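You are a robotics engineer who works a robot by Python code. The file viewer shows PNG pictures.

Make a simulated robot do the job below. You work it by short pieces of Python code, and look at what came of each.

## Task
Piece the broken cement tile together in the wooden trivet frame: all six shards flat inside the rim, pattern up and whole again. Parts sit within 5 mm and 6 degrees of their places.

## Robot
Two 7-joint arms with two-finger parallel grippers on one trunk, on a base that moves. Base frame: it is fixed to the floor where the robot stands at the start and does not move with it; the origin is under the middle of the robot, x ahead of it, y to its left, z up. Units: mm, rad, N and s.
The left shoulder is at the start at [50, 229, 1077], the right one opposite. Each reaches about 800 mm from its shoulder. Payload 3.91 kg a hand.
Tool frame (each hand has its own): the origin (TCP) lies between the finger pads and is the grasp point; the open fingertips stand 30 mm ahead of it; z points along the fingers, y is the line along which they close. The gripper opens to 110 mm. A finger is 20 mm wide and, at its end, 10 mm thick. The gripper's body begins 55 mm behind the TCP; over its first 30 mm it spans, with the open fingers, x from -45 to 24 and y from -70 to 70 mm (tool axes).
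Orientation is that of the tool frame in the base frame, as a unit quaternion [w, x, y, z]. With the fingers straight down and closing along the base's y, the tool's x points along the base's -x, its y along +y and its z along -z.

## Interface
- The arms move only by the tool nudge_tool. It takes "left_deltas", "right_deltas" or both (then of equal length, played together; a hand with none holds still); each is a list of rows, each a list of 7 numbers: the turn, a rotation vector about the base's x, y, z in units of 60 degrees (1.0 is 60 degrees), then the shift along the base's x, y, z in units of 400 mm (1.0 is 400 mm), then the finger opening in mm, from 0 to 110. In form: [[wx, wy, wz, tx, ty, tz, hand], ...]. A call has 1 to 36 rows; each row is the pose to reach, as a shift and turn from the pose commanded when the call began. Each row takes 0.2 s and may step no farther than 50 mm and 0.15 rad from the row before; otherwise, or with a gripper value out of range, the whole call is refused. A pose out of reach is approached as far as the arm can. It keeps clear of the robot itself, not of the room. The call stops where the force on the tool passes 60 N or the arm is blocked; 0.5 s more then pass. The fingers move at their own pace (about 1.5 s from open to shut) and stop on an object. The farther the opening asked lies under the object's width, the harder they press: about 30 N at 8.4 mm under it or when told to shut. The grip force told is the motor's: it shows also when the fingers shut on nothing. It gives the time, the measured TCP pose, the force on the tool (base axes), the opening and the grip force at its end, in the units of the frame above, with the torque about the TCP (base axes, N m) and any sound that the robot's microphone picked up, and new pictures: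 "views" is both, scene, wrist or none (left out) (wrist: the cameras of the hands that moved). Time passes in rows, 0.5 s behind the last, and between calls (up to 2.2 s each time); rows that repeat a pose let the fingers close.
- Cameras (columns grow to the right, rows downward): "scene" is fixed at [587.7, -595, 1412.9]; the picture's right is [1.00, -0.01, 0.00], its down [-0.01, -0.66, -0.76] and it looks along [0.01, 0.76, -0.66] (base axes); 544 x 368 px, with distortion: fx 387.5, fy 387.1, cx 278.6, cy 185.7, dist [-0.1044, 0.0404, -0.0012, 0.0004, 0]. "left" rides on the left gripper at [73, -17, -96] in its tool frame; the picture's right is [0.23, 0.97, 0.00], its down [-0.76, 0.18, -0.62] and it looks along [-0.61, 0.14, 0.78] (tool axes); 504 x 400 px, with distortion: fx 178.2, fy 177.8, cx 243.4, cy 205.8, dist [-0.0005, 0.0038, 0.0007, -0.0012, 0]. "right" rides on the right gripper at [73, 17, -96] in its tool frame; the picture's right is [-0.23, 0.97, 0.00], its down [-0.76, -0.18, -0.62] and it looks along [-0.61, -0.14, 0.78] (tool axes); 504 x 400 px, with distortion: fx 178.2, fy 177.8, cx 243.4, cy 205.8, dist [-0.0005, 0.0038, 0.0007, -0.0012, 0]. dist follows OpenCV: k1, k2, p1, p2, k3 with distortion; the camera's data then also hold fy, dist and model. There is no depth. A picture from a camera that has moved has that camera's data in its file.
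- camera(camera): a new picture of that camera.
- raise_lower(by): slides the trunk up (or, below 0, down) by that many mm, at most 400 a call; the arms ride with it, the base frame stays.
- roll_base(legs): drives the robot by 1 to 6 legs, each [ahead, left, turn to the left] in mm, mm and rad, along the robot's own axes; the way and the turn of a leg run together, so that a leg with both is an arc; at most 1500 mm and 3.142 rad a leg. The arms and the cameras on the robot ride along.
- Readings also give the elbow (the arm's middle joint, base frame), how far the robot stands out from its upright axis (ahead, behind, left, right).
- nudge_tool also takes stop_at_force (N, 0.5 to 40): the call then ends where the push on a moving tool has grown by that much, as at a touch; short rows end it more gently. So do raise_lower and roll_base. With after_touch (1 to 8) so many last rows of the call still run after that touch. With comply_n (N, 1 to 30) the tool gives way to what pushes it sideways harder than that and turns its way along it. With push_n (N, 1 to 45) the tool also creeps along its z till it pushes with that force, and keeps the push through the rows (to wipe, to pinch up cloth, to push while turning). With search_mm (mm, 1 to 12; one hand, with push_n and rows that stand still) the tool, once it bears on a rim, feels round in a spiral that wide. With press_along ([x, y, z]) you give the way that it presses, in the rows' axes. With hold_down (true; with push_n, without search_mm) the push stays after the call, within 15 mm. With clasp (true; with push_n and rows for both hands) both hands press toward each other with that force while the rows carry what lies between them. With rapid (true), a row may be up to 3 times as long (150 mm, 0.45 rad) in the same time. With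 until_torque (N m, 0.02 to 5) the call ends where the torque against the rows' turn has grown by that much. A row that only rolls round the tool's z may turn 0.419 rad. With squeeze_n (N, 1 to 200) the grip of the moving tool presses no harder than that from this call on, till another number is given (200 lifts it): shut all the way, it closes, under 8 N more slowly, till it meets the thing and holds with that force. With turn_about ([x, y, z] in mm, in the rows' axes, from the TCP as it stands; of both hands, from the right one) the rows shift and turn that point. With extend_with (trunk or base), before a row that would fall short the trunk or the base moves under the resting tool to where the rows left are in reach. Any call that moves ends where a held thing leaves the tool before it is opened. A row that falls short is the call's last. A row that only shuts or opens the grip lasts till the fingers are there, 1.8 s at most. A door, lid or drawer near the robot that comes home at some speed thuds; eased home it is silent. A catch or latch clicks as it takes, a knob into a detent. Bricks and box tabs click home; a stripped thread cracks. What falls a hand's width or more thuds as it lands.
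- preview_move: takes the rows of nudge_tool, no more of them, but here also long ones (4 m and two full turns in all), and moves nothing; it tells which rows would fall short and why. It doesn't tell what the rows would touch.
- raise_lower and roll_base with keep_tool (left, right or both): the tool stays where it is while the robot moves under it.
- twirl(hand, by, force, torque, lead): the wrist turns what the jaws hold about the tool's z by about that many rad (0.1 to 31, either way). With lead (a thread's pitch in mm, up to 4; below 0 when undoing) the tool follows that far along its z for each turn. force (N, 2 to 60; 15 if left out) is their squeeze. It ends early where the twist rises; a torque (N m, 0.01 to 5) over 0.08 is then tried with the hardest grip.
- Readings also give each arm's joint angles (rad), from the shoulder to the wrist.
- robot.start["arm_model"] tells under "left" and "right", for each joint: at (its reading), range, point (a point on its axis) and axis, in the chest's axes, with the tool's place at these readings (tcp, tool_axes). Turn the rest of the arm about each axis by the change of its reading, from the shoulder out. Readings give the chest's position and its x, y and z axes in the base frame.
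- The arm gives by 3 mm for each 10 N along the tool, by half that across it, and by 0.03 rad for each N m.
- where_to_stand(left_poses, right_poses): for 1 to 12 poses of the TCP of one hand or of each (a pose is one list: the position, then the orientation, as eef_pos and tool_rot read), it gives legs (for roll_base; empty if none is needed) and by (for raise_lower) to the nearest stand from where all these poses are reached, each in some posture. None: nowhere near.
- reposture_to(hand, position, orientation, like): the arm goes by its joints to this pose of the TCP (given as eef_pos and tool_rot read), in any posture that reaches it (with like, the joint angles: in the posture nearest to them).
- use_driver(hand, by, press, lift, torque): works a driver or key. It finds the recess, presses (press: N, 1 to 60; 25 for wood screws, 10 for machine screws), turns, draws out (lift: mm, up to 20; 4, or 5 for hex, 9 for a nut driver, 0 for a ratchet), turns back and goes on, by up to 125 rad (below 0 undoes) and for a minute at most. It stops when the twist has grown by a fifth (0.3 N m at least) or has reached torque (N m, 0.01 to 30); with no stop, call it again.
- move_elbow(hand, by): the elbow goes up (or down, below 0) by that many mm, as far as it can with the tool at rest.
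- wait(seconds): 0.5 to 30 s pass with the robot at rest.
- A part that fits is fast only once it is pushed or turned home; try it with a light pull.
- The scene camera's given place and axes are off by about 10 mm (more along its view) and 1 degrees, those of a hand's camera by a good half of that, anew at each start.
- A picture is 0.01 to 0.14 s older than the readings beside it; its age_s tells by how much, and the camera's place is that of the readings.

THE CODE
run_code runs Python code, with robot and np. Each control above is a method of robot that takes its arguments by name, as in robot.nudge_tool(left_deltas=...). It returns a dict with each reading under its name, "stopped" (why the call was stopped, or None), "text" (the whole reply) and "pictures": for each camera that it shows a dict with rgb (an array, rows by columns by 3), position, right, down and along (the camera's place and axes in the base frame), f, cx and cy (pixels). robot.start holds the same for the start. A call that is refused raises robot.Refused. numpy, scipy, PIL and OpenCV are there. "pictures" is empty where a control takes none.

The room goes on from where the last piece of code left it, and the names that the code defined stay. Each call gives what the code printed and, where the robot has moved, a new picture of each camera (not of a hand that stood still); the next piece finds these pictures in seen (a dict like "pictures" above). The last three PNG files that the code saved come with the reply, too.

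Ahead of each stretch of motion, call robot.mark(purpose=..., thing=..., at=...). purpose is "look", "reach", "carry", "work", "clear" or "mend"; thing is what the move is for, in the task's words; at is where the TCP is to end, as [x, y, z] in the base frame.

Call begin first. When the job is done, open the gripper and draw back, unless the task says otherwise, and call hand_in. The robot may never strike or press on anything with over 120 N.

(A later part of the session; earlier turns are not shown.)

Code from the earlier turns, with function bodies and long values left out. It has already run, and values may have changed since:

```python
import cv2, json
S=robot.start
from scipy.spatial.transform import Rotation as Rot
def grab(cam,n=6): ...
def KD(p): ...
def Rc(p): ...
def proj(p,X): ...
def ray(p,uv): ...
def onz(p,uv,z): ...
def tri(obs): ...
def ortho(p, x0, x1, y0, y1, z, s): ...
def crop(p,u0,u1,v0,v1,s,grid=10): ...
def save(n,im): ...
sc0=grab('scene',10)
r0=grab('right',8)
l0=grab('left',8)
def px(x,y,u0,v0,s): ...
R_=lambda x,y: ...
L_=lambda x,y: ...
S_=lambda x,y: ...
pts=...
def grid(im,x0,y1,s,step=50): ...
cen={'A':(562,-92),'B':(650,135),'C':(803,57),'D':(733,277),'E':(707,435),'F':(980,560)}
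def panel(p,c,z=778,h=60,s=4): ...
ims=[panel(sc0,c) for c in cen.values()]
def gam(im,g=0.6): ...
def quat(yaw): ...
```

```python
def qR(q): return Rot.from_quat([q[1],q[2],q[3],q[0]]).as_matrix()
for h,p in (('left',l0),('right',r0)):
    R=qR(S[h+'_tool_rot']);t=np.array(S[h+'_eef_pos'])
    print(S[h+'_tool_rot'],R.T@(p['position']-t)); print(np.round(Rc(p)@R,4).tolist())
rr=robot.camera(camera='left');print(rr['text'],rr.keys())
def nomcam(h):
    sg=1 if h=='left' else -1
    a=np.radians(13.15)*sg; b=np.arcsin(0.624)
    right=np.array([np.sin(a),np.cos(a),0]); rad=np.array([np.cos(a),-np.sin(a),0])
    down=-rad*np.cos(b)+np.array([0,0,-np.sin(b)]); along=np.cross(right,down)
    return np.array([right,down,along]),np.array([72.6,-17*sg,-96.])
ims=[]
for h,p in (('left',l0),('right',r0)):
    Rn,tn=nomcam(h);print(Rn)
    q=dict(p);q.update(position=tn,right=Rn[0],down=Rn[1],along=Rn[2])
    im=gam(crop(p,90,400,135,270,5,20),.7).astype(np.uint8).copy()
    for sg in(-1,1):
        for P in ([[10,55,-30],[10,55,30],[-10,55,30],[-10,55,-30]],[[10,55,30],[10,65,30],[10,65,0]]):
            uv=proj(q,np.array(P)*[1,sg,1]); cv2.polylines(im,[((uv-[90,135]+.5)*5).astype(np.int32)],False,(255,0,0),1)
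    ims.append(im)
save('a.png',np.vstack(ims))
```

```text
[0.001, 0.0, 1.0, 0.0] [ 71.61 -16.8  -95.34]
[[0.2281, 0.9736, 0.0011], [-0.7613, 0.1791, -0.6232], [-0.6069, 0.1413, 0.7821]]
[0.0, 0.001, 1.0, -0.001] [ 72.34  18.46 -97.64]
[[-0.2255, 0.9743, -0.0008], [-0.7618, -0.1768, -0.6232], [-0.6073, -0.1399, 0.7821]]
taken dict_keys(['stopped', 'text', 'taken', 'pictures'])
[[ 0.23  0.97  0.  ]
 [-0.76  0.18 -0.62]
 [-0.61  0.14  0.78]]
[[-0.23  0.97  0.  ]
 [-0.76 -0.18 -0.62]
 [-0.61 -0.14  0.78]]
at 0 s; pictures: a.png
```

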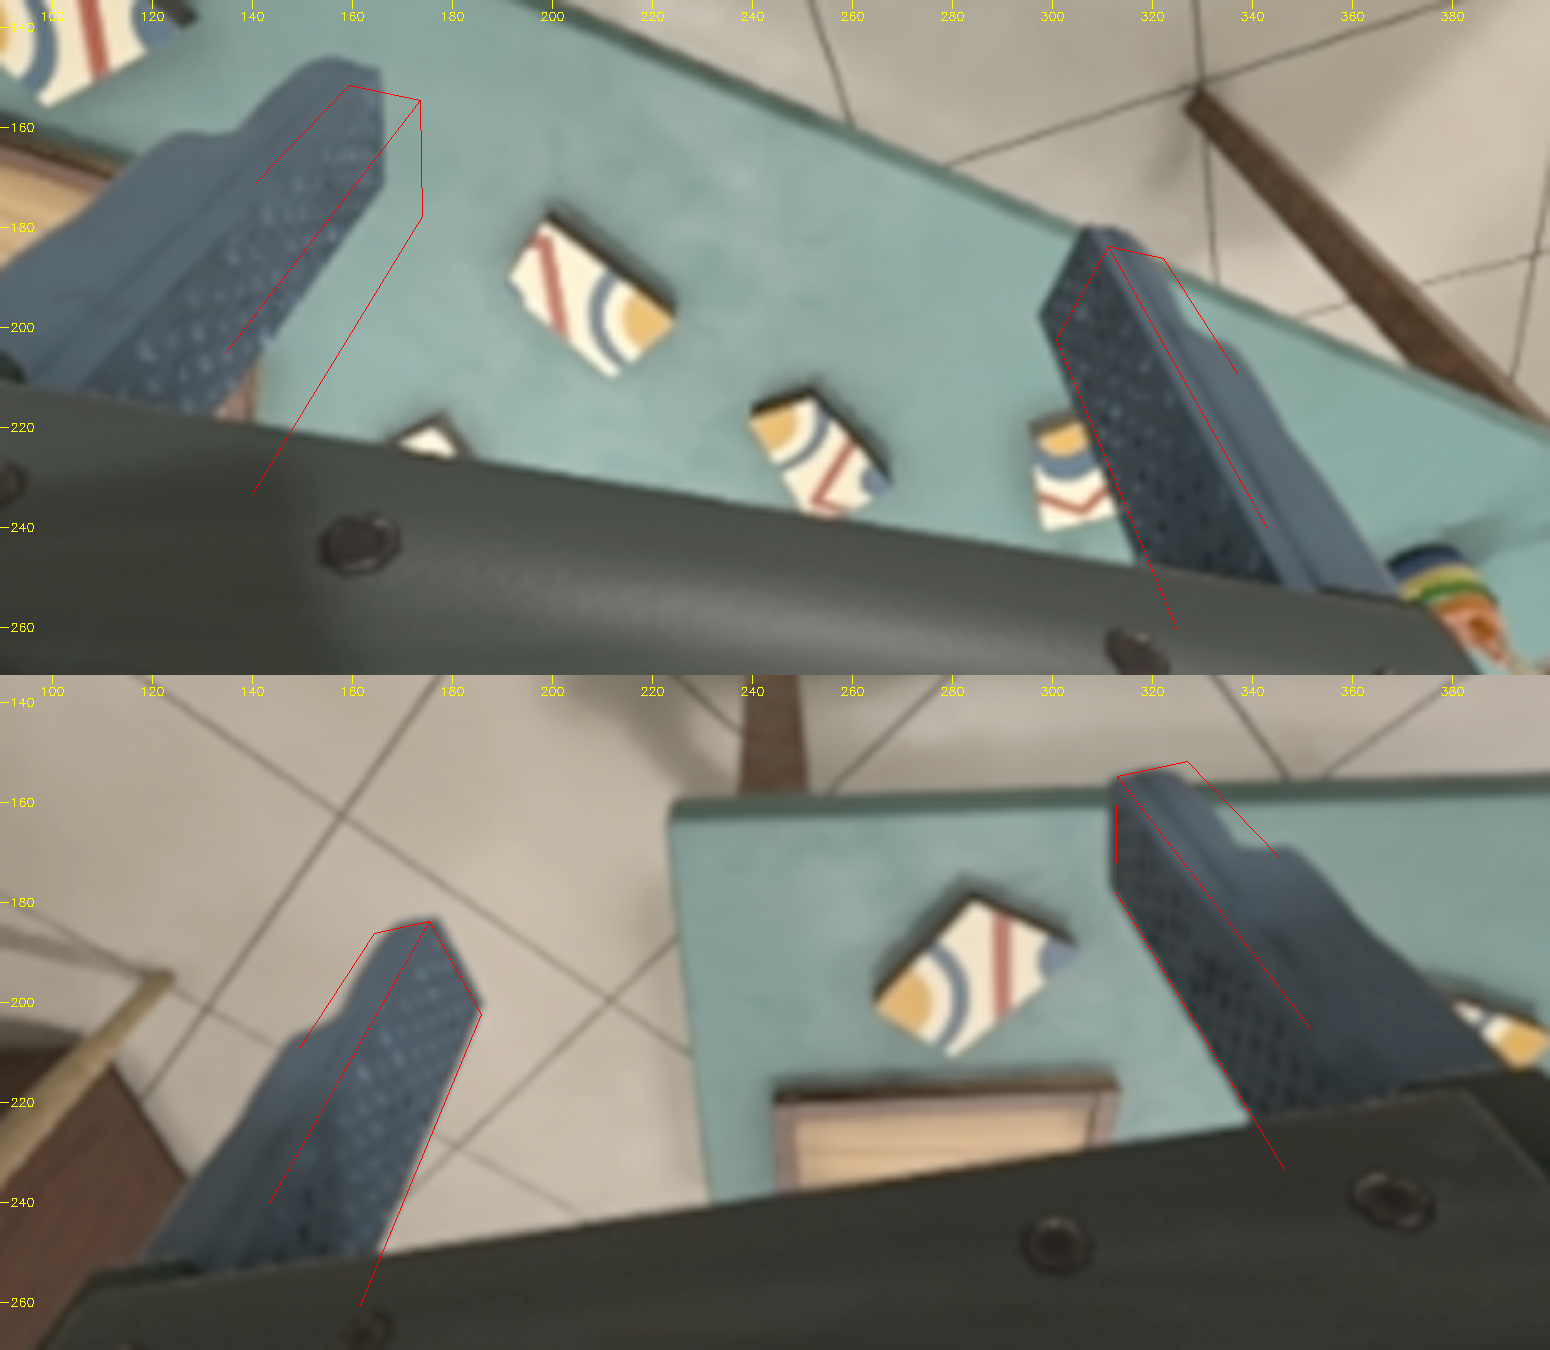

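```python
import time,copy
P={};PR={}
def addp(k,v,sig,mean=None):
    P[k]=np.array(v,float);PR[k]=(np.array(v if mean is None else mean,float),np.ones(len(v))*np.array(sig,float))
def R2(a): return np.array([[np.cos(a),-np.sin(a)],[np.sin(a),np.cos(a)]])
def Rz(a): R=np.eye(3);R[:2,:2]=R2(a);return R
def RV(v): return cv2.Rodrigues(np.array(v,float))[0]
DOWN=np.diag([-1.,1,-1])
addp('c_scene',[0]*6,[.015]*3+[12]*3);addp('c_left',[0]*6,[.008]*3+[6]*3);addp('c_right',[0]*6,[.008]*3+[6]*3)
for c in('scene','left','right'): addp('b_'+c,[0],.15)
# H,b1,b2,t1,t2,l,r,P1,P2,gap
addp('shape',[74,-25,36,-25,30,-7,18,-29,2,14,11,.8],[3]+[15]*10+[.4])
addp('pat',[25,36,43.5,63,73,18,17,11],5)
addp('z',[762,16,8,14],[15,3,3,3]) # table, shard thickness, floor above table, rim above table
addp('fs',[76,88],5); addp('fr0',[712,-128,np.radians(-8.5)],[50,50,.3])
addp('fing',[10,0],[.3,.2])
def polys(sh):
    H,b1,b2,t1,t2,l,r,x1,y1,x2,y2,g=sh
    return {'A':([(-H,-H),(b1,-H),(x1,y1),(-H,l)],[0,1,1,0]),'E':([(b1,-H),(b2,-H),(x2,y2),(x1,y1)],[0,1,1,1]),'D':([(b2,-H),(H,-H),(H,r),(x2,y2)],[0,0,1,1]),
     'B':([(-H,l),(x1,y1),(t1,H),(-H,H)],[1,1,0,0]),'C':([(x1,y1),(x2,y2),(t2,H),(t1,H)],[1,1,0,1]),'F':([(x2,y2),(H,r),(H,H),(t2,H)],[1,0,0,1])}
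for k in 'ABCDEF': addp('d'+k,[0]*8,.15)
def enorm(V):
    d=np.roll(V,-1,0)-V; n=np.c_[d[:,1],-d[:,0]]; return n/np.linalg.norm(n,axis=1,keepdims=True)
def poly(k):
    V,f=polys(P['shape'])[k];V=np.array(V,float);n=enorm(V);c=(n*V).sum(1)-np.array(f)*P['shape'][-1]/2
    m=np.roll(n,1,0);e=np.roll(c,1);det=m[:,0]*n[:,1]-m[:,1]*n[:,0]
    return np.c_[(e*n[:,1]-m[:,1]*c)/det,(m[:,0]*c-e*n[:,0])/det]+P['d'+k].reshape(4,2)
# first guess from the corners read in the scene's top view
man={'A':[(568,-138),(603.5,-105),(556,-45),(522.5,-88)],'E':[(752,428),(721,480),(661,417),(684,388)],'D':[(685,258),(708,229),(782,287),(741,325)],
'B':[(610.5,105),(651,91),(694,152),(653,177)],'C':[(852,64),(812,94),(758,57),(794,18)],'F':[(980,604),(947,555),(988,514),(1012,550)]}
def rigid(a,b):
    a=np.array(a);b=np.array(b);A=a-a.mean(0);B=b-b.mean(0);th=np.arctan2((A[:,0]*B[:,1]-A[:,1]*B[:,0]).sum(),(A*B).sum());return th,b.mean(0)-R2(th)@a.mean(0)
for k in man:
    th,t=rigid(poly(k),man[k]);print(k,np.degrees(th).round(1),((np.array(man[k])-t)@R2(th)).round(1).tolist())
```

```text
A 39.6 [[-74.5, -75.9], [-26.1, -73.1], [-24.4, 3.4], [-77.7, -8.3]]
E 119.6 [[-24.7, -75.1], [35.9, -73.9], [10.7, 9.4], [-25.8, 3.8]]
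D -52.5 [[36.2, -75.0], [73.2, -74.4], [72.3, 19.6], [17.2, 10.2]]
B -31.2 [[-72.7, -8.1], [-30.8, 0.9], [-25.6, 75.4], [-73.6, 75.5]]
C 134.0 [[-31.7, 1.9], [17.7, 9.9], [28.6, 74.4], [-24.5, 75.6]]
F -132.0 [[13.5, 10.9], [72.0, 19.1], [75.1, 77.0], [32.3, 70.8]]
at 0 s; pictures: none, as the robot has not moved
```

```python
C0={k:poly(k).mean(0) for k in 'ABCDEF'}
for k in man:
    th,t=rigid(poly(k)-C0[k],man[k]);addp(k+'0',[*t,th],[80,80,.5])
addp('tab',[463,-210,np.radians(-9.5),460,1020],[30,30,.1,50,100])
STATE={k:k+'0' for k in 'ABCDEF'};STATE['fr']='fr0'
VIEWS=[]
def addview(cam,p,rd=None,name=None):
    v=dict(cam=cam,p=p,state=dict(STATE),id=len(VIEWS),name=name,obs={});v['img']=p['rgb'].astype(np.float32)
    if cam!='scene':
        Rn,tn=nomcam(cam);R1=qR(rd[cam+'_tool_rot']);R2_=Rc(p).T@Rn
        R=Rot.from_matrix([R1,R2_]).mean().as_matrix()
        v['R']=R;v['t']=(np.array(rd[cam+'_eef_pos'])+p['position']-R@tn)/2;v['gap']=rd[cam+'_finger_gap'];v['rd']={a:b for a,b in rd.items() if a!='pictures'}
        addp('v%d'%v['id'],[0]*6,[.0015]*3+[.6]*3)
    VIEWS.append(v);return v
def toolpose(v):
    d=P['v%d'%v['id']];return RV(d[:3])@v['R'],v['t']+d[3:]
def campose(v):
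    d=P['c_'+v['cam']]
    if v['cam']=='scene': return RV(d[:3])@Rc(v['p']),v['p']['position']+d[3:]
    Rn,tn=nomcam(v['cam']);R,t=toolpose(v);return RV(d[:3])@Rn@R.T,t+R@(tn+d[3:])
def pic(v):
    R,t=campose(v);q=dict(v['p']);q.update(position=t,right=R[0],down=R[1],along=R[2]);return q
def vproj(v,X):
    R,t=campose(v);p=v['p'];c=(X-t)@R.T;z=np.maximum(c[:,2],5.)
    x=c[:,0]/z;y=c[:,1]/z;k1,k2,p1,p2,k3=p['dist'];r=x*x+y*y;d=1+k1*r+k2*r*r
    return np.c_[p['f']*(x*d+2*p1*x*y+p2*(r+2*x*x))+p['cx'],p['fy']*(y*d+p1*(r+2*y*y)+2*p2*x*y)+p['cy']]
def objpose(v,k,key=None):
    key=key or v['state'][k];q=P[key];z=P['z']
    if key[1]=='h':
        R,t=toolpose(v);return R@DOWN@RV([q[4],q[5],0])@Rz(q[2]),t+R@DOWN@np.array([q[0],q[1],q[3]])
    if len(q)==6: return RV([q[4],q[5],0])@Rz(q[2]),np.array([q[0],q[1],z[0]+z[1]+z[2]+q[3]])
    return Rz(q[2]),np.array([q[0],q[1],z[0]+z[1]+(z[2] if key[1]=='p' else 0)])
COL=np.array([[240,225,185],[215,155,60],[70,90,115],[160,65,55.]])
def pclass(U):
    r1,r2,r3,d1,d2,a,r4,r5=P['pat'];H=P['shape'][0];A=np.abs(U);c=np.zeros(U.shape[:-1],int)
    r=np.linalg.norm(A-H,axis=-1);c[r<r1]=1;c[(r>r2)&(r<r3)]=2;s=A.sum(-1);c[(s>d1)&(s<d2)]=3
    c[(np.linalg.norm(A-[a,0],axis=-1)<r4)|(np.linalg.norm(A-[0,a],axis=-1)<r4)]=2;c[np.linalg.norm(A,axis=-1)<r5]=1;return c
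def cs(a): return np.c_[np.cos(a),np.sin(a)]
_pc={}
def patpts():
    key=(tuple(P['pat']),P['shape'][0])
    if key in _pc: return _pc[key]
    r1,r2,r3,d1,d2,a,r4,r5=P['pat'];H=P['shape'][0];U=[];N=[];K=[]
    for r,sg,n,kk in((r1,1,14,(0,1)),(r2,-1,20,(0,2)),(r3,1,24,(0,2))):
        e=cs((np.arange(n)+.5)/n*np.pi/2);U.append(-H+r*e);N.append(sg*e);K+=[kk]*n
    for d,sg in((d1,-1),(d2,1)):
        t=(np.arange(36)+.5)/36;U.append(np.c_[t,1-t]*d);N.append(np.ones((36,2))*sg*.7071);K+=[(0,3)]*36
    e=cs(np.linspace(-1.6,1.6,20));U.append([a,0]+r4*e);N.append(e);K+=[(0,2)]*20
    e=cs((np.arange(7)+.5)/7*np.pi/2);U.append(r5*e);N.append(-e);K+=[(1,2)]*7
    U=np.vstack(U);N=np.vstack(N)
    if len(_pc)>200:_pc.clear()
    _pc[key]=np.vstack([U@R2(i*np.pi/2).T for i in range(4)]),np.vstack([N@R2(i*np.pi/2).T for i in range(4)]),np.array(K*4);return _pc[key]
def ring(V,n):
    t=((np.arange(n)+.5)/n)[None,:,None];return (V[:,None]*(1-t)+np.roll(V,-1,0)[:,None]*t).reshape(-1,2),np.repeat(enorm(V),n,0)
def z3(U,z=0): return np.c_[U,np.full(len(U),z)]
SQ=np.array([(-1,-1),(1,-1),(1,1),(-1,1.)]);NE=24;NF=40
def model(v,o):
    z=P['z']
    if o in 'ABCDEF':
        U,N,K=patpts();E,M=ring(poly(o),NE);R,t=objpose(v,o)
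        X=np.vstack([z3(U-C0[o]),z3(E-C0[o]),z3(E-C0[o],-z[1])]);return X@R.T+t,z3(np.vstack([N,-M,M]))@R.T
    if o=='fr':
        q=P[v['state']['fr']];R=Rz(q[2]);I,M=ring(SQ*P['fs'][0],NF);O,_=ring(SQ*P['fs'][1],NF)
        return np.vstack([z3(I,z[3]),z3(O,z[3]),z3(I,z[2]),z3(O,0)])@R.T+[q[0],q[1],z[0]],z3(np.vstack([-M,M,-M,M]))@R.T
    if o=='tab':
        q=P['tab'];E,M=ring((SQ+1)/2*q[3:5],30);R=Rz(q[2]);return z3(E)@R.T+[q[0],q[1],z[0]],z3(-M)@R.T
    if o=='fing':
        R,t=toolpose(v);w=P['fing'][0];g=v['gap']/2+P['fing'][1];X=[];N=[]
        for s in(-1,1):
            for x in np.linspace(-6,6,10):X.append([x,s*g,30]);N.append([0,0,1])
            for zz in np.linspace(-5,25,14):X.append([-w,s*g,zz]);N.append([-1,0,0])
            for y in np.linspace(2,4,3):X.append([w,s*(g+y),30]);N.append([1,0,0])
        return np.array(X)@R.T+t,np.array(N)@R.T
def deps(v,o):
    d=['c_'+v['cam'],'b_'+v['cam']]+([] if v['cam']=='scene' else['v%d'%v['id']])
    if o in 'ABCDEF': return d+[v['state'][o],'shape','pat','z','d'+o]
    return d+{'fr':[v['state']['fr'],'fs','z'],'tab':['tab','z'],'fing':['fing']}[o]
BODY={'left':[(0,240),(35,215),(60,198),(92,202),(96,210),(420,262),(504,330),(504,400),(0,400)],'right':[(0,380),(75,295),(103,252),(372,213),(398,210),(435,255),(504,350),(504,400),(0,400)]}
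def hull(m,uv): cv2.fillConvexPoly(m,cv2.convexHull(np.clip(uv*8,-3e4,3e4).astype(np.int32)),1,shift=3)
def gripmask(v):
    m=np.zeros(v['img'].shape[:2],np.uint8)
    for q in v.get('mask',[]): cv2.fillPoly(m,[np.array(q,np.int32)],1)
    if v['cam']=='scene': return m,m
    cv2.fillPoly(m,[np.array(BODY[v['cam']],np.int32)],1);b=m.copy();R,t=toolpose(v);g=v['gap']/2
    for s in(-1,1):
        for w,th,za,zb in((10,10,30,-55),(10.5,16,8,-55)):
            hull(m,vproj(v,np.array([[x,s*y,zz] for x in(-w,w) for y in(g,g+th) for zz in(za,zb)])@R.T+t))
    return m,b
def present(v,k):
    s=v['state'].get(k);return s is not None and (s[1]!='h' or s[2]==v['cam'][0])
def prism(v,k):
    R,t=objpose(v,k);V=poly(k)-C0[k];return np.vstack([z3(V),z3(V,-P['z'][1])])@R.T+t
def hit(c,X,R,t,V,z0,z1,mg):
    # does the segment camera->X pass the prism?
    a=(c-t)@R;B=(X-t)@R;n=enorm(V);N=np.vstack([z3(n),[0,0,1],[0,0,-1]]);d=np.r_[(n*V).sum(1),z1,-z0][None]+np.outer(mg,[1,1,1,1,.3,0])
    den=(B-a)@N.T;num=d-N@a
    with np.errstate(all='ignore'):s=num/den
    lo=np.where(den<0,s,0).max(1).clip(0);hi=np.where(den>0,s,1).min(1).clip(None,1);return lo<hi
from scipy.ndimage import map_coordinates,gaussian_filter1d
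def measure(v,w=2.5,objs=None):
    gm,bm=gripmask(v);ker=np.ones((7,7),np.uint8);gm=cv2.dilate(gm,ker);bm=cv2.dilate(bm,ker);Hh,Ww=gm.shape;cp=campose(v)[1];z=P['z']
    for o in objs or v.get('objs') or list('ABCDEF')+['fr','tab','fing']:
        v['obs'].pop(o,None)
        if o in v.get('skip',[]) or (o=='fing' and v['cam']=='scene') or (o in 'ABCDEF' and not present(v,o)): continue
        X,N=model(v,o);uv=vproj(v,X)
        if o=='fing':
            R,t=toolpose(v);T=np.array(([[1,0,0]]*10+[[0,0,1]]*14+[[0,1,0]]*3)*2)@R.T
        else: T=np.cross(N,[0,0,1])
        tu=(vproj(v,X+.1*T)-uv)*10;st=np.linalg.norm(tu,axis=1)+1e-9;tu/=st[:,None];nu=np.c_[tu[:,1],-tu[:,0]];sn=((vproj(v,X+.1*N)-uv)*10*nu).sum(1);nu*=np.sign(sn)[:,None];sn=abs(sn)+1e-9
        ok=(uv[:,0]>6)&(uv[:,0]<Ww-7)&(uv[:,1]>6)&(uv[:,1]<Hh-7)&(((X-cp)@campose(v)[0][2])>20)
        iu=np.clip(uv,0,[Ww-1,Hh-1]).round().astype(int);ok&=(bm if o=='fing' else gm)[iu[:,1],iu[:,0]]==0
        D=np.ones((len(X),3));sig=np.ones(len(X));bias=np.zeros(len(X));face=((cp-X)*N).sum(1)>0
        vz=abs(((vproj(v,X+[0,0,1.])-uv)*nu).sum(1));sp=2.7
        if o in 'ABCDEF':
            U,N2,K=patpts();V=poly(o);n=enorm(V);a=len(U);ins=((n*V).sum(1)-U@n.T).min(1);sm=np.minimum(sn,st)
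            ok[:a]&=ins>np.minimum(2.5/sm[:a],5);D[:a]=COL[K[:,0]]-COL[K[:,1]];T2=N2@R2(np.pi/2)
            for s in(-2.5,0,2.5): ok[:a]&=(pclass(U+1.5*N2+s*T2)==K[:,0])&(pclass(U-1.5*N2+s*T2)==K[:,1])
            E,M=ring(V,NE);b=a+len(E);c0=pclass(E-M);ok[a:b]&=c0<2;T2=M@R2(np.pi/2);m=np.minimum(2.5/sm[a:b],4)[:,None]
            for s in(-1,0,1):
                for dd in(.2,1.2): ok[a:b]&=pclass(E-M*m*dd+s*m*T2)==c0
            dc=np.linalg.norm(E[:,None]-V,axis=2).min(1)>m[:,0]*1.2;ok[a:b]&=dc;D[a:b]=np.where((c0==1)[:,None],[1,.3,0],[1,1,1]);bias[:b]=1
            ok[b:]&=dc&face[b:]&(vz[b:]*z[1]>4);sig[b:]=4
            if v['state'][o][1]=='p': ok[b:]=False
        if o=='fr':
            a=4*NF;sp=4;hh=z[3]-z[2];e=np.tile((np.arange(NF)>1)&(np.arange(NF)<NF-2),16);ok&=e
            D[:a]=np.where(face[:a,None],[-1,-1,-1],[1,1,.5]);ok[:a]&=~face[:a]|(vz[:a]*hh>3);sig[:a]=np.where(face[:a],2,1)
            D[a:2*a]=np.where(face[a:2*a,None],[-1,-1,-1],[0,1,1]);ok[a:2*a]&=~face[a:2*a]|(vz[a:2*a]*hh>3);sig[a:2*a]=np.where(face[a:2*a],2,1.3)
            ok[2*a:3*a]&=face[2*a:3*a]&(vz[2*a:3*a]*hh>3);sig[2*a:3*a]=2;ok[3*a:]&=face[3*a:]&(vz[3*a:]*z[3]>4);sig[3*a:]=5
        if o=='tab': sig[:]=3;sp=20;ok&=np.tile((np.arange(30)>0)&(np.arange(30)<29),4)
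        if o=='fing': sp=1.5;sig[:]=1.3
        for k in 'ABCDEF':
            if k!=o and present(v,k):
                R,t=objpose(v,k);ok&=~hit(cp,X,R,t,poly(k)-C0[k],-z[1],0,np.minimum(3/np.minimum(sn,st),8))
        idx=np.where(ok)[0]
        if len(idx)<5: continue
        s=np.arange(-w-1.5,w+1.51,.25);pr=0
        for dt in(-.7,0,.7):
            q=uv[idx,None]+nu[idx,None]*s[None,:,None]+dt*tu[idx,None]
            pr=pr+cv2.remap(v['img'],q[...,0].astype(np.float32),q[...,1].astype(np.float32),cv2.INTER_CUBIC)/3
        Dn=D[idx]/np.linalg.norm(D[idx],axis=1,keepdims=True)
        g=gaussian_filter1d((pr*Dn[:,None]).sum(2),2.2,axis=1,order=1,mode='nearest')*4
        j=g[:,6:-6].argmax(1)+6;r=np.arange(len(j));g0,g1,g2=g[r,j-1],g[r,j],g[r,j+1]
        good=(g1>g0)&(g1>g2)&(g1>5);off=s[j]+.25*.5*(g0-g2)/np.minimum(g0-2*g1+g2,-1e-6)
        idx=idx[good];off=off[good]
        sg=.25*sig[idx]/np.sqrt(np.minimum(1,st[idx]*sp/3))*np.sqrt(1+(12/g1[good])**2)*np.sqrt(1+(.45/sn[idx])**2*(o!='fing'))
        if len(idx)>=5: v['obs'][o]=dict(i=idx,m=uv[idx]+nu[idx]*off[:,None],n=nu[idx],s=sg,b=bias[idx])
def resid(v,o):
    ob=v['obs'][o];return ((vproj(v,model(v,o)[0][ob['i']])-ob['m'])*ob['n']).sum(1)+ob['b']*P['b_'+v['cam']][0]
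COV={}
EXTRA=[]
def solve(views,free=None,it=3,extra=None):
    blocks=[(deps(v,o),(lambda v=v,o=o:resid(v,o)/v['obs'][o]['s']),True) for v in views for o in v['obs']]+[(d,f,False) for d,f in (EXTRA if extra is None else extra)]
    keys=sorted({k for b in blocks for k in b[0] if free is None or k in free});off={};n=0
    for k in keys: off[k]=n;n+=len(P[k])
    for _ in range(it):
        A=np.zeros((n,n));g=np.zeros(n)
        for k in keys:
            i=off[k]+np.arange(len(P[k]));A[i,i]+=1/PR[k][1]**2;g[i]+=(P[k]-PR[k][0])/PR[k][1]**2
        for d,f,rob in blocks:
            d=[k for k in d if k in off]
            if not d: continue
            r=f();J=[];I=[]
            for k in d:
                for j in range(len(P[k])):
                    x=P[k][j];P[k][j]=x+1e-5;J.append((f()-r)/1e-5);P[k][j]=x;I.append(off[k]+j)
            J=np.array(J);w=1/(1+(r/1.5)**2) if rob else np.ones(len(r));A[np.ix_(I,I)]+=(J*w)@J.T;g[I]+=(J*w)@r
        dx=-np.linalg.solve(A,g)
        for k in keys:P[k]+=dx[off[k]:off[k]+len(P[k])]
    sd=np.sqrt(np.diag(np.linalg.inv(A)))
    for k in keys:COV[k]=sd[off[k]:off[k]+len(P[k])]
def report(views,keys=()):
    for v in views: print(v['id'],v['cam'],v['name'],{o:(len(ob['i']),round(float(np.median(abs(resid(v,o))))*1.48,2)) for o,ob in v['obs'].items()})
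    for k in keys: print(k,np.round(P[k],4).tolist(),'+-',np.round(COV.get(k,0),3).tolist())
def overlay(v,box=None,s=3,pts=True):
    u0,u1,v0,v1=box or (0,v['img'].shape[1],0,300 if v['cam']!='scene' else 368);im=crop(v['p'],u0,u1,v0,v1,s,20)
    f=lambda uv:np.clip((uv-[u0,v0]+.5)*s*8-4,-1e5,1e5).astype(np.int32)
    R_,t_=campose(v)
    def pl(X,c):
        if ((X-t_)@R_[2]).min()>20: cv2.polylines(im,[f(vproj(v,X))],True,c,1,cv2.LINE_AA,3)
    for k in 'ABCDEF':
        if present(v,k): pl(prism(v,k)[:4],(255,0,255))
    q=P[v['state']['fr']]
    for h in P['fs']: pl(z3(SQ*h@R2(q[2]).T+q[:2],P['z'][0]+P['z'][3]),(0,255,255))
    if pts:
        for ob in v['obs'].values():
            for m in f(ob['m']): cv2.circle(im,tuple(int(a) for a in m),8,(0,255,0),-1,cv2.LINE_AA,3)
    return im
vs=addview('scene',sc0,name='start');vl=addview('left',l0,S,'start');vr=addview('right',r0,S,'start')
ex=[]
def cornerobs(v,k,ids,uv,sg=1.): return (deps(v,k),lambda:((vproj(v,prism(v,k)[ids])-uv)/sg).ravel())
for k in man: ex.append(cornerobs(vs,k,[0,1,2,3],proj(sc0,z3(np.array(man[k]),778))))
ex.append(cornerobs(vr,'A',[0,1,2,3],np.array([pts[a][0][1] for a in('A_y','A_r','A_b','A_l')])))
ex.append(cornerobs(vl,'A',[0,1,2,3],np.array([pts[a][1][1] for a in('A_y','A_r','A_b','A_l')])))
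ex.append(cornerobs(vl,'B',[3,2],np.array([L_(901,634)[1],L_(851,682)[1]])))
ex.append(cornerobs(vl,'D',[1],np.array([L_(962,715)[1]])));ex.append(cornerobs(vl,'E',[0],np.array([L_(1194,805)[1]])))
ex.append(cornerobs(vr,'D',[1,2],np.array([R_(824,324)[1],R_(882,391)[1]])));ex.append(cornerobs(vr,'F',[2],np.array([R_(1088,516)[1]])))
def fobs(v,uv):
    def f():
        R,t=toolpose(v);return (vproj(v,np.array([[10,-55,30],[-10,-55,30],[10,55,30],[-10,55,30]])@R.T+t)-uv).ravel()
    return (deps(v,'fing'),f)
ex.append(fobs(vl,np.array([(165.5,148),(166.5,171),(305.5,179.5),(297.3,197.5)])));ex.append(fobs(vr,np.array([(177,183),(186,200),(311.5,154.5),(311.5,176.5)])))
solve([],it=5,extra=ex)
t0=time.time()
for w in(2.5,2,1.5,1.5):
    for v in VIEWS: measure(v,w)
    solve(VIEWS)
print(time.time()-t0)
report(VIEWS,['c_scene','c_left','c_right','shape','pat','z','fs','fr0','tab','fing','b_left','b_scene']+[k+'0' for k in 'ABCDEF'])
save('a.png',overlay(vs,(200,480,60,368),4));save('b.png',overlay(vl,(0,450,40,280),3));save('c.png',overlay(vr,(130,504,140,290),4))
```

```text
2.4469234943389893
0 scene start {'A': (117, 0.17), 'B': (142, 0.11), 'C': (109, 0.09), 'D': (145, 0.18), 'E': (145, 0.18), 'F': (108, 0.27), 'fr': (231, 0.31), 'tab': (18, 0.63)}
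1 left start {'A': (123, 0.08), 'B': (124, 0.09), 'D': (87, 0.14), 'E': (44, 0.16), 'fr': (90, 0.18), 'tab': (8, 0.9), 'fing': (54, 0.1)}
2 right start {'A': (117, 0.09), 'D': (125, 0.12), 'E': (25, 0.4), 'F': (61, 0.49), 'fr': (69, 0.29), 'tab': (15, 1.19), 'fing': (54, 0.07)}
c_scene [0.001, -0.0047, -0.0196, -0.0344, -6.8485, -6.813] +- [0.003, 0.003, 0.003, 3.157, 2.635, 3.608]
c_left [-0.0025, -0.0004, 0.0037, -4.0871, 5.7003, -0.5882] +- [0.004, 0.003, 0.001, 0.496, 0.451, 0.555]
c_right [-0.0024, 0.0013, 0.0061, 0.3671, 0.5168, -3.5975] +- [0.003, 0.002, 0.001, 0.472, 0.374, 0.578]
shape [75.2408, -25.3133, 37.2932, -25.8284, 33.6383, -5.108, 18.424, -19.7377, 1.3915, 18.9917, 10.212, 0.7013] +- [0.52, 0.602, 2.234, 0.875, 1.947, 1.802, 1.837, 0.943, 1.656, 2.134, 2.415, 0.366]
pat [26.8602, 36.0523, 44.7035, 60.9028, 72.6478, 19.3381, 18.3387, 14.0769] +- [0.311, 0.453, 0.316, 0.762, 0.663, 1.298, 1.013, 0.924]
z [754.371, 16.2822, 7.6224, 16.1891] +- [1.982, 0.666, 0.82, 0.779]
fs [77.5848, 85.8131] +- [0.427, 0.534]
fr0 [710.5199, -131.456, -0.1707] +- [2.181, 1.029, 0.003]
tab [467.0263, -217.6067, -0.1714, 440.41, 1036.0914] +- [1.555, 1.354, 0.005, 4.979, 17.21]
fing [9.4872, 0.0489] +- [0.084, 0.197]
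b_left [-0.0738] +- [0.073]
b_scene [-0.0181] +- [0.058]
A0 [561.8935, -101.5582, 0.7292] +- [1.574, 0.759, 0.006]
B0 [656.2904, 121.3313, -0.5528] +- [2.085, 0.915, 0.009]
C0 [808.0331, 44.3429, 2.3088] +- [2.768, 1.295, 0.019]
D0 [734.3334, 266.5574, -0.9219] +- [2.428, 1.862, 0.01]
E0 [712.8848, 412.5283, 2.1502] +- [2.449, 2.269, 0.024]
F0 [991.6755, 534.7337, -2.2488] +- [4.259, 3.378, 0.069]
at 0 s; pictures: a.png, b.png, c.png
```

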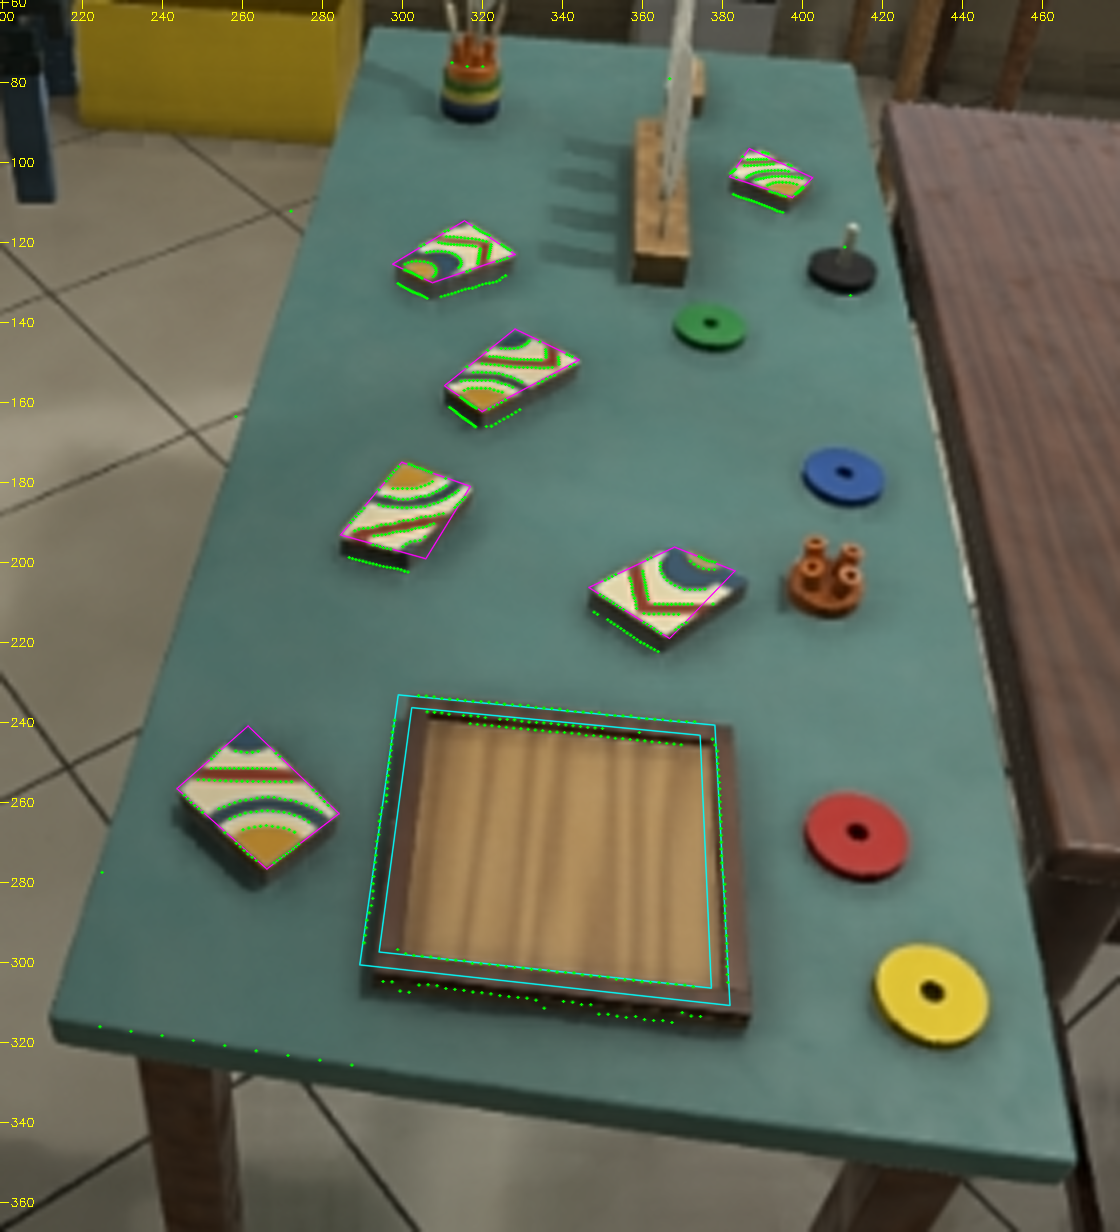

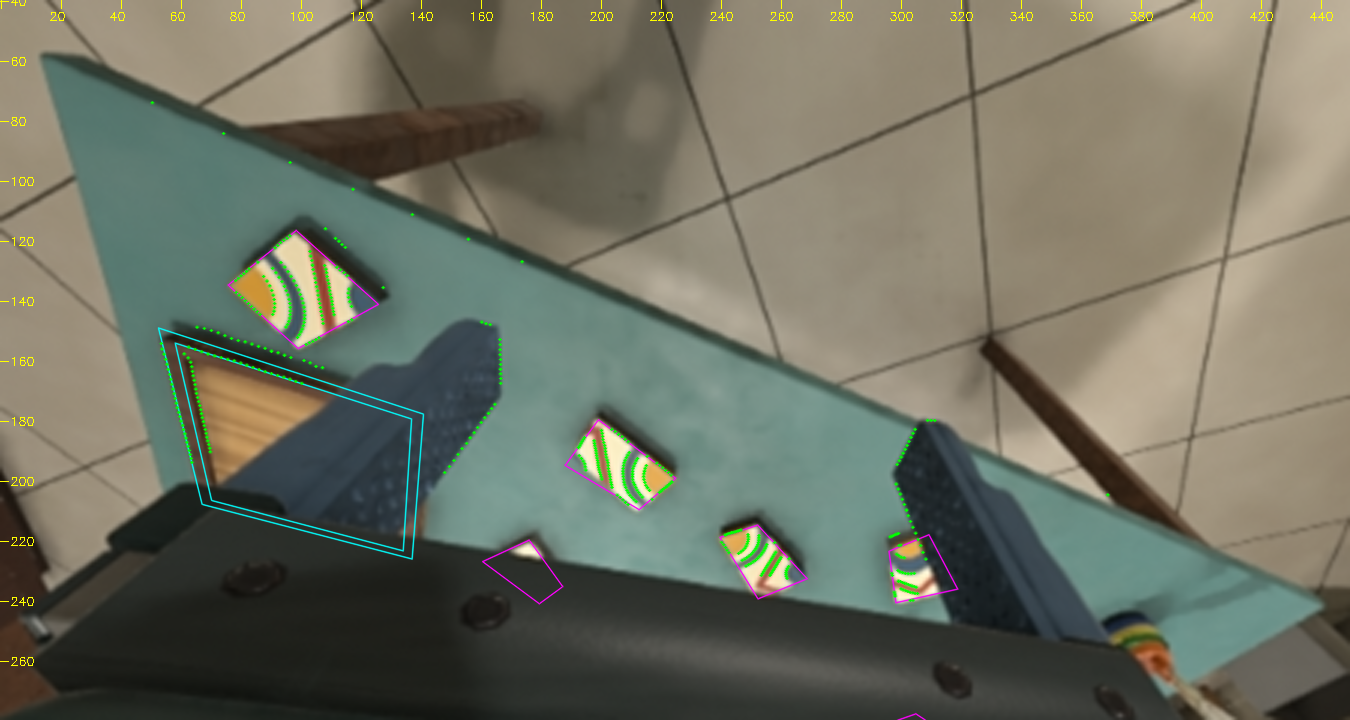

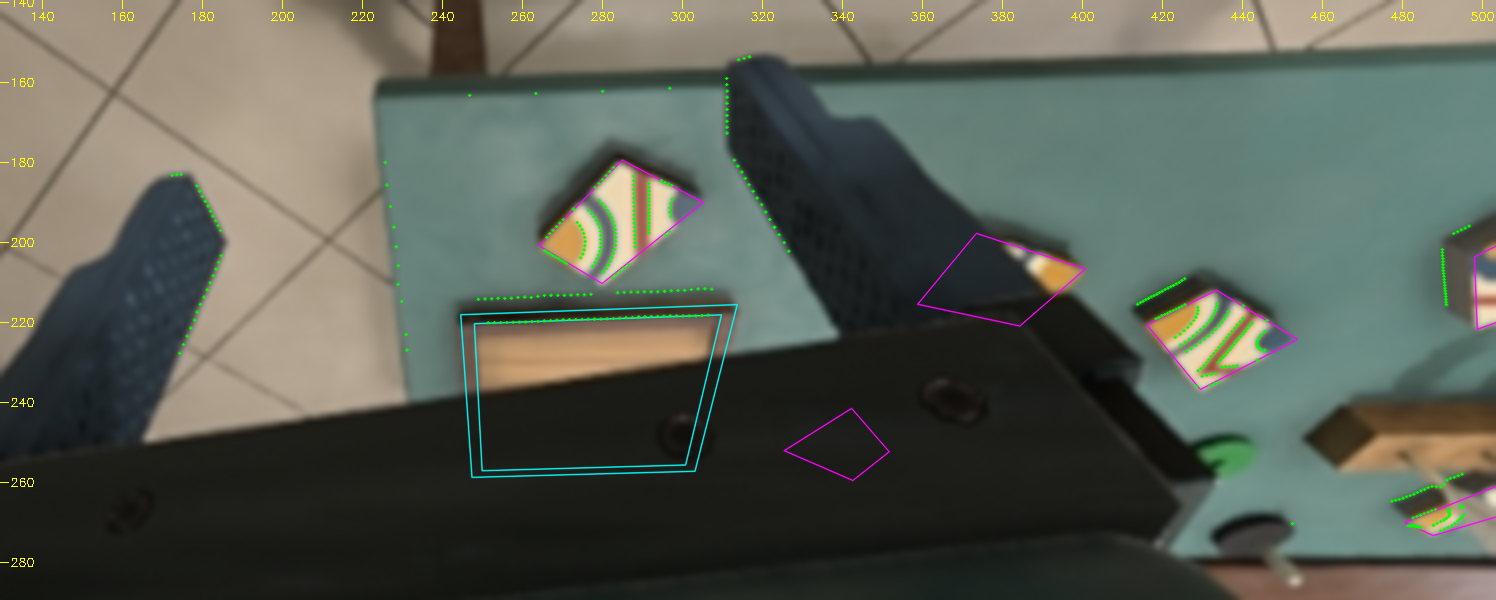

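```python
def polys(sh):
    H,b1,b2,t1,t2,l,r,p1,p2,q1,q2,g=sh;m=lambda x:(x,l+(r-l)*(x+H)/2/H)
    return {'A':([(-H,-H),(b1,-H),m(p1),(-H,l)],[0,1,1,0]),'E':([(b1,-H),(b2,-H),m(p2),m(p1)],[0,1,1,1]),'D':([(b2,-H),(H,-H),(H,r),m(p2)],[0,0,1,1]),
     'B':([(-H,l),m(q1),(t1,H),(-H,H)],[1,1,0,0]),'C':([m(q1),m(q2),(t2,H),(t1,H)],[1,1,0,1]),'F':([m(q2),(H,r),(H,H),(t2,H)],[1,0,0,1])}
addp('shape',[75,-25,37,-25,31,-6,18,-20,18,-32,17,.8],[3]+[15]*10+[.5])
ex+= [(deps(vs,'fr'),lambda:(vproj(vs,z3(SQ*P['fs'][1]@R2(P['fr0'][2]).T+P['fr0'][:2],P['z'][0]+P['z'][3]))-np.array([S_(559,858)[1],S_(1130,922)[1],S_(1099,488)[1],S_(615,444)[1]])).ravel()),
(deps(vs,'tab'),lambda:(vproj(vs,z3((SQ+1)/2*P['tab'][3:5]@R2(P['tab'][2]).T+P['tab'][:2],P['z'][0]))-np.array([(212.3,313.5),(468.5,350),(412.3,75.5),(292.3,66.3)])).ravel())]
P['fs'][:]=[76.5,88.5];P['z'][2:]=[8,14]
solve([],it=6,extra=ex);P['fs'][0]=P['fs'][1]-12
vr['skip']=['F']
for w in(2.5,2,1.5,1.5,1.5):
    for v in VIEWS: measure(v,w)
    solve(VIEWS)
report(VIEWS,['c_scene','c_left','c_right','shape','pat','z','fs','fr0','tab','fing','b_left','b_scene']+[k+'0' for k in 'ABCDEF'])
save('a.png',overlay(vs,(200,480,60,368),4));save('b.png',overlay(vl,(0,450,40,280),3))
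def tileimg(s=5):
    g=(np.arange(180*s)+.5)/s-90;U=np.stack(np.meshgrid(g,-g),-1);im=COL[pclass(U)].astype(np.uint8);m=np.zeros(im.shape[:2],np.uint8)
    for k in 'ABCDEF': cv2.fillPoly(m,[((poly(k)*[1,-1]+90)*s).astype(np.int32)],1)
    im[m==0]=0
    for k in 'ABCDEF': cv2.putText(im,k,tuple(((C0[k]*[1,-1]+90)*s).astype(int).tolist()),0,1.5,(0,150,0),3)
    return im
save('c.png',tileimg(4))
```

```text
0 scene start {'A': (114, 0.14), 'B': (136, 0.09), 'C': (110, 0.08), 'D': (135, 0.16), 'E': (145, 0.22), 'F': (112, 0.17), 'fr': (142, 0.2), 'tab': (91, 0.52)}
1 left start {'A': (116, 0.08), 'B': (118, 0.09), 'D': (85, 0.07), 'E': (43, 0.24), 'fr': (40, 0.22), 'tab': (29, 0.33), 'fing': (54, 0.11)}
2 right start {'A': (114, 0.09), 'D': (122, 0.09), 'E': (28, 0.55), 'fr': (26, 0.45), 'tab': (24, 0.68), 'fing': (54, 0.06)}
c_scene [0.0159, -0.007, -0.0055, -6.5159, 3.7503, 4.2145] +- [0.003, 0.003, 0.003, 3.098, 2.501, 3.689]
c_left [-0.0076, 0.0075, 0.0037, -4.4223, 7.0698, -0.9166] +- [0.004, 0.003, 0.001, 0.517, 0.446, 0.558]
c_right [-0.0062, -0.0, 0.006, -0.0447, 0.1939, -3.8791] +- [0.004, 0.002, 0.001, 0.511, 0.38, 0.595]
shape [74.3815, -24.8484, 36.6189, -22.6133, 33.7054, -6.4904, 18.6353, -18.4505, 18.8502, -30.578, 18.3283, 0.7539] +- [0.513, 0.559, 5.895, 0.882, 2.213, 0.587, 1.29, 0.978, 4.489, 1.348, 3.661, 0.431]
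pat [26.5999, 35.7903, 44.2637, 60.0228, 71.5767, 19.4762, 17.5844, 13.5904] +- [0.307, 0.452, 0.309, 0.763, 0.672, 1.207, 0.919, 0.928]
z [758.5735, 16.5566, 8.0, 11.925] +- [2.001, 0.801, 3.0, 0.985]
fs [71.9959, 91.5019] +- [0.47, 0.573]
fr0 [713.9544, -131.7705, -0.1575] +- [2.131, 1.059, 0.003]
tab [463.2374, -214.6078, -0.188, 470.0914, 1085.8559] +- [1.38, 1.228, 0.002, 2.462, 7.15]
fing [9.5248, 0.0271] +- [0.085, 0.197]
b_left [-0.0618] +- [0.074]
b_scene [-0.0013] +- [0.058]
A0 [558.1413, -102.5666, 0.7321] +- [1.516, 0.763, 0.006]
B0 [651.0518, 119.8064, -0.5532] +- [1.98, 0.909, 0.009]
C0 [803.3785, 46.0315, 2.3312] +- [2.643, 1.285, 0.019]
D0 [727.9325, 260.8715, -0.922] +- [2.301, 1.77, 0.01]
E0 [705.8839, 403.8987, 2.1638] +- [2.299, 2.147, 0.024]
F0 [981.3913, 528.378, -2.2996] +- [3.931, 3.642, 0.071]
at 0 s; pictures: a.png, b.png, c.png
```

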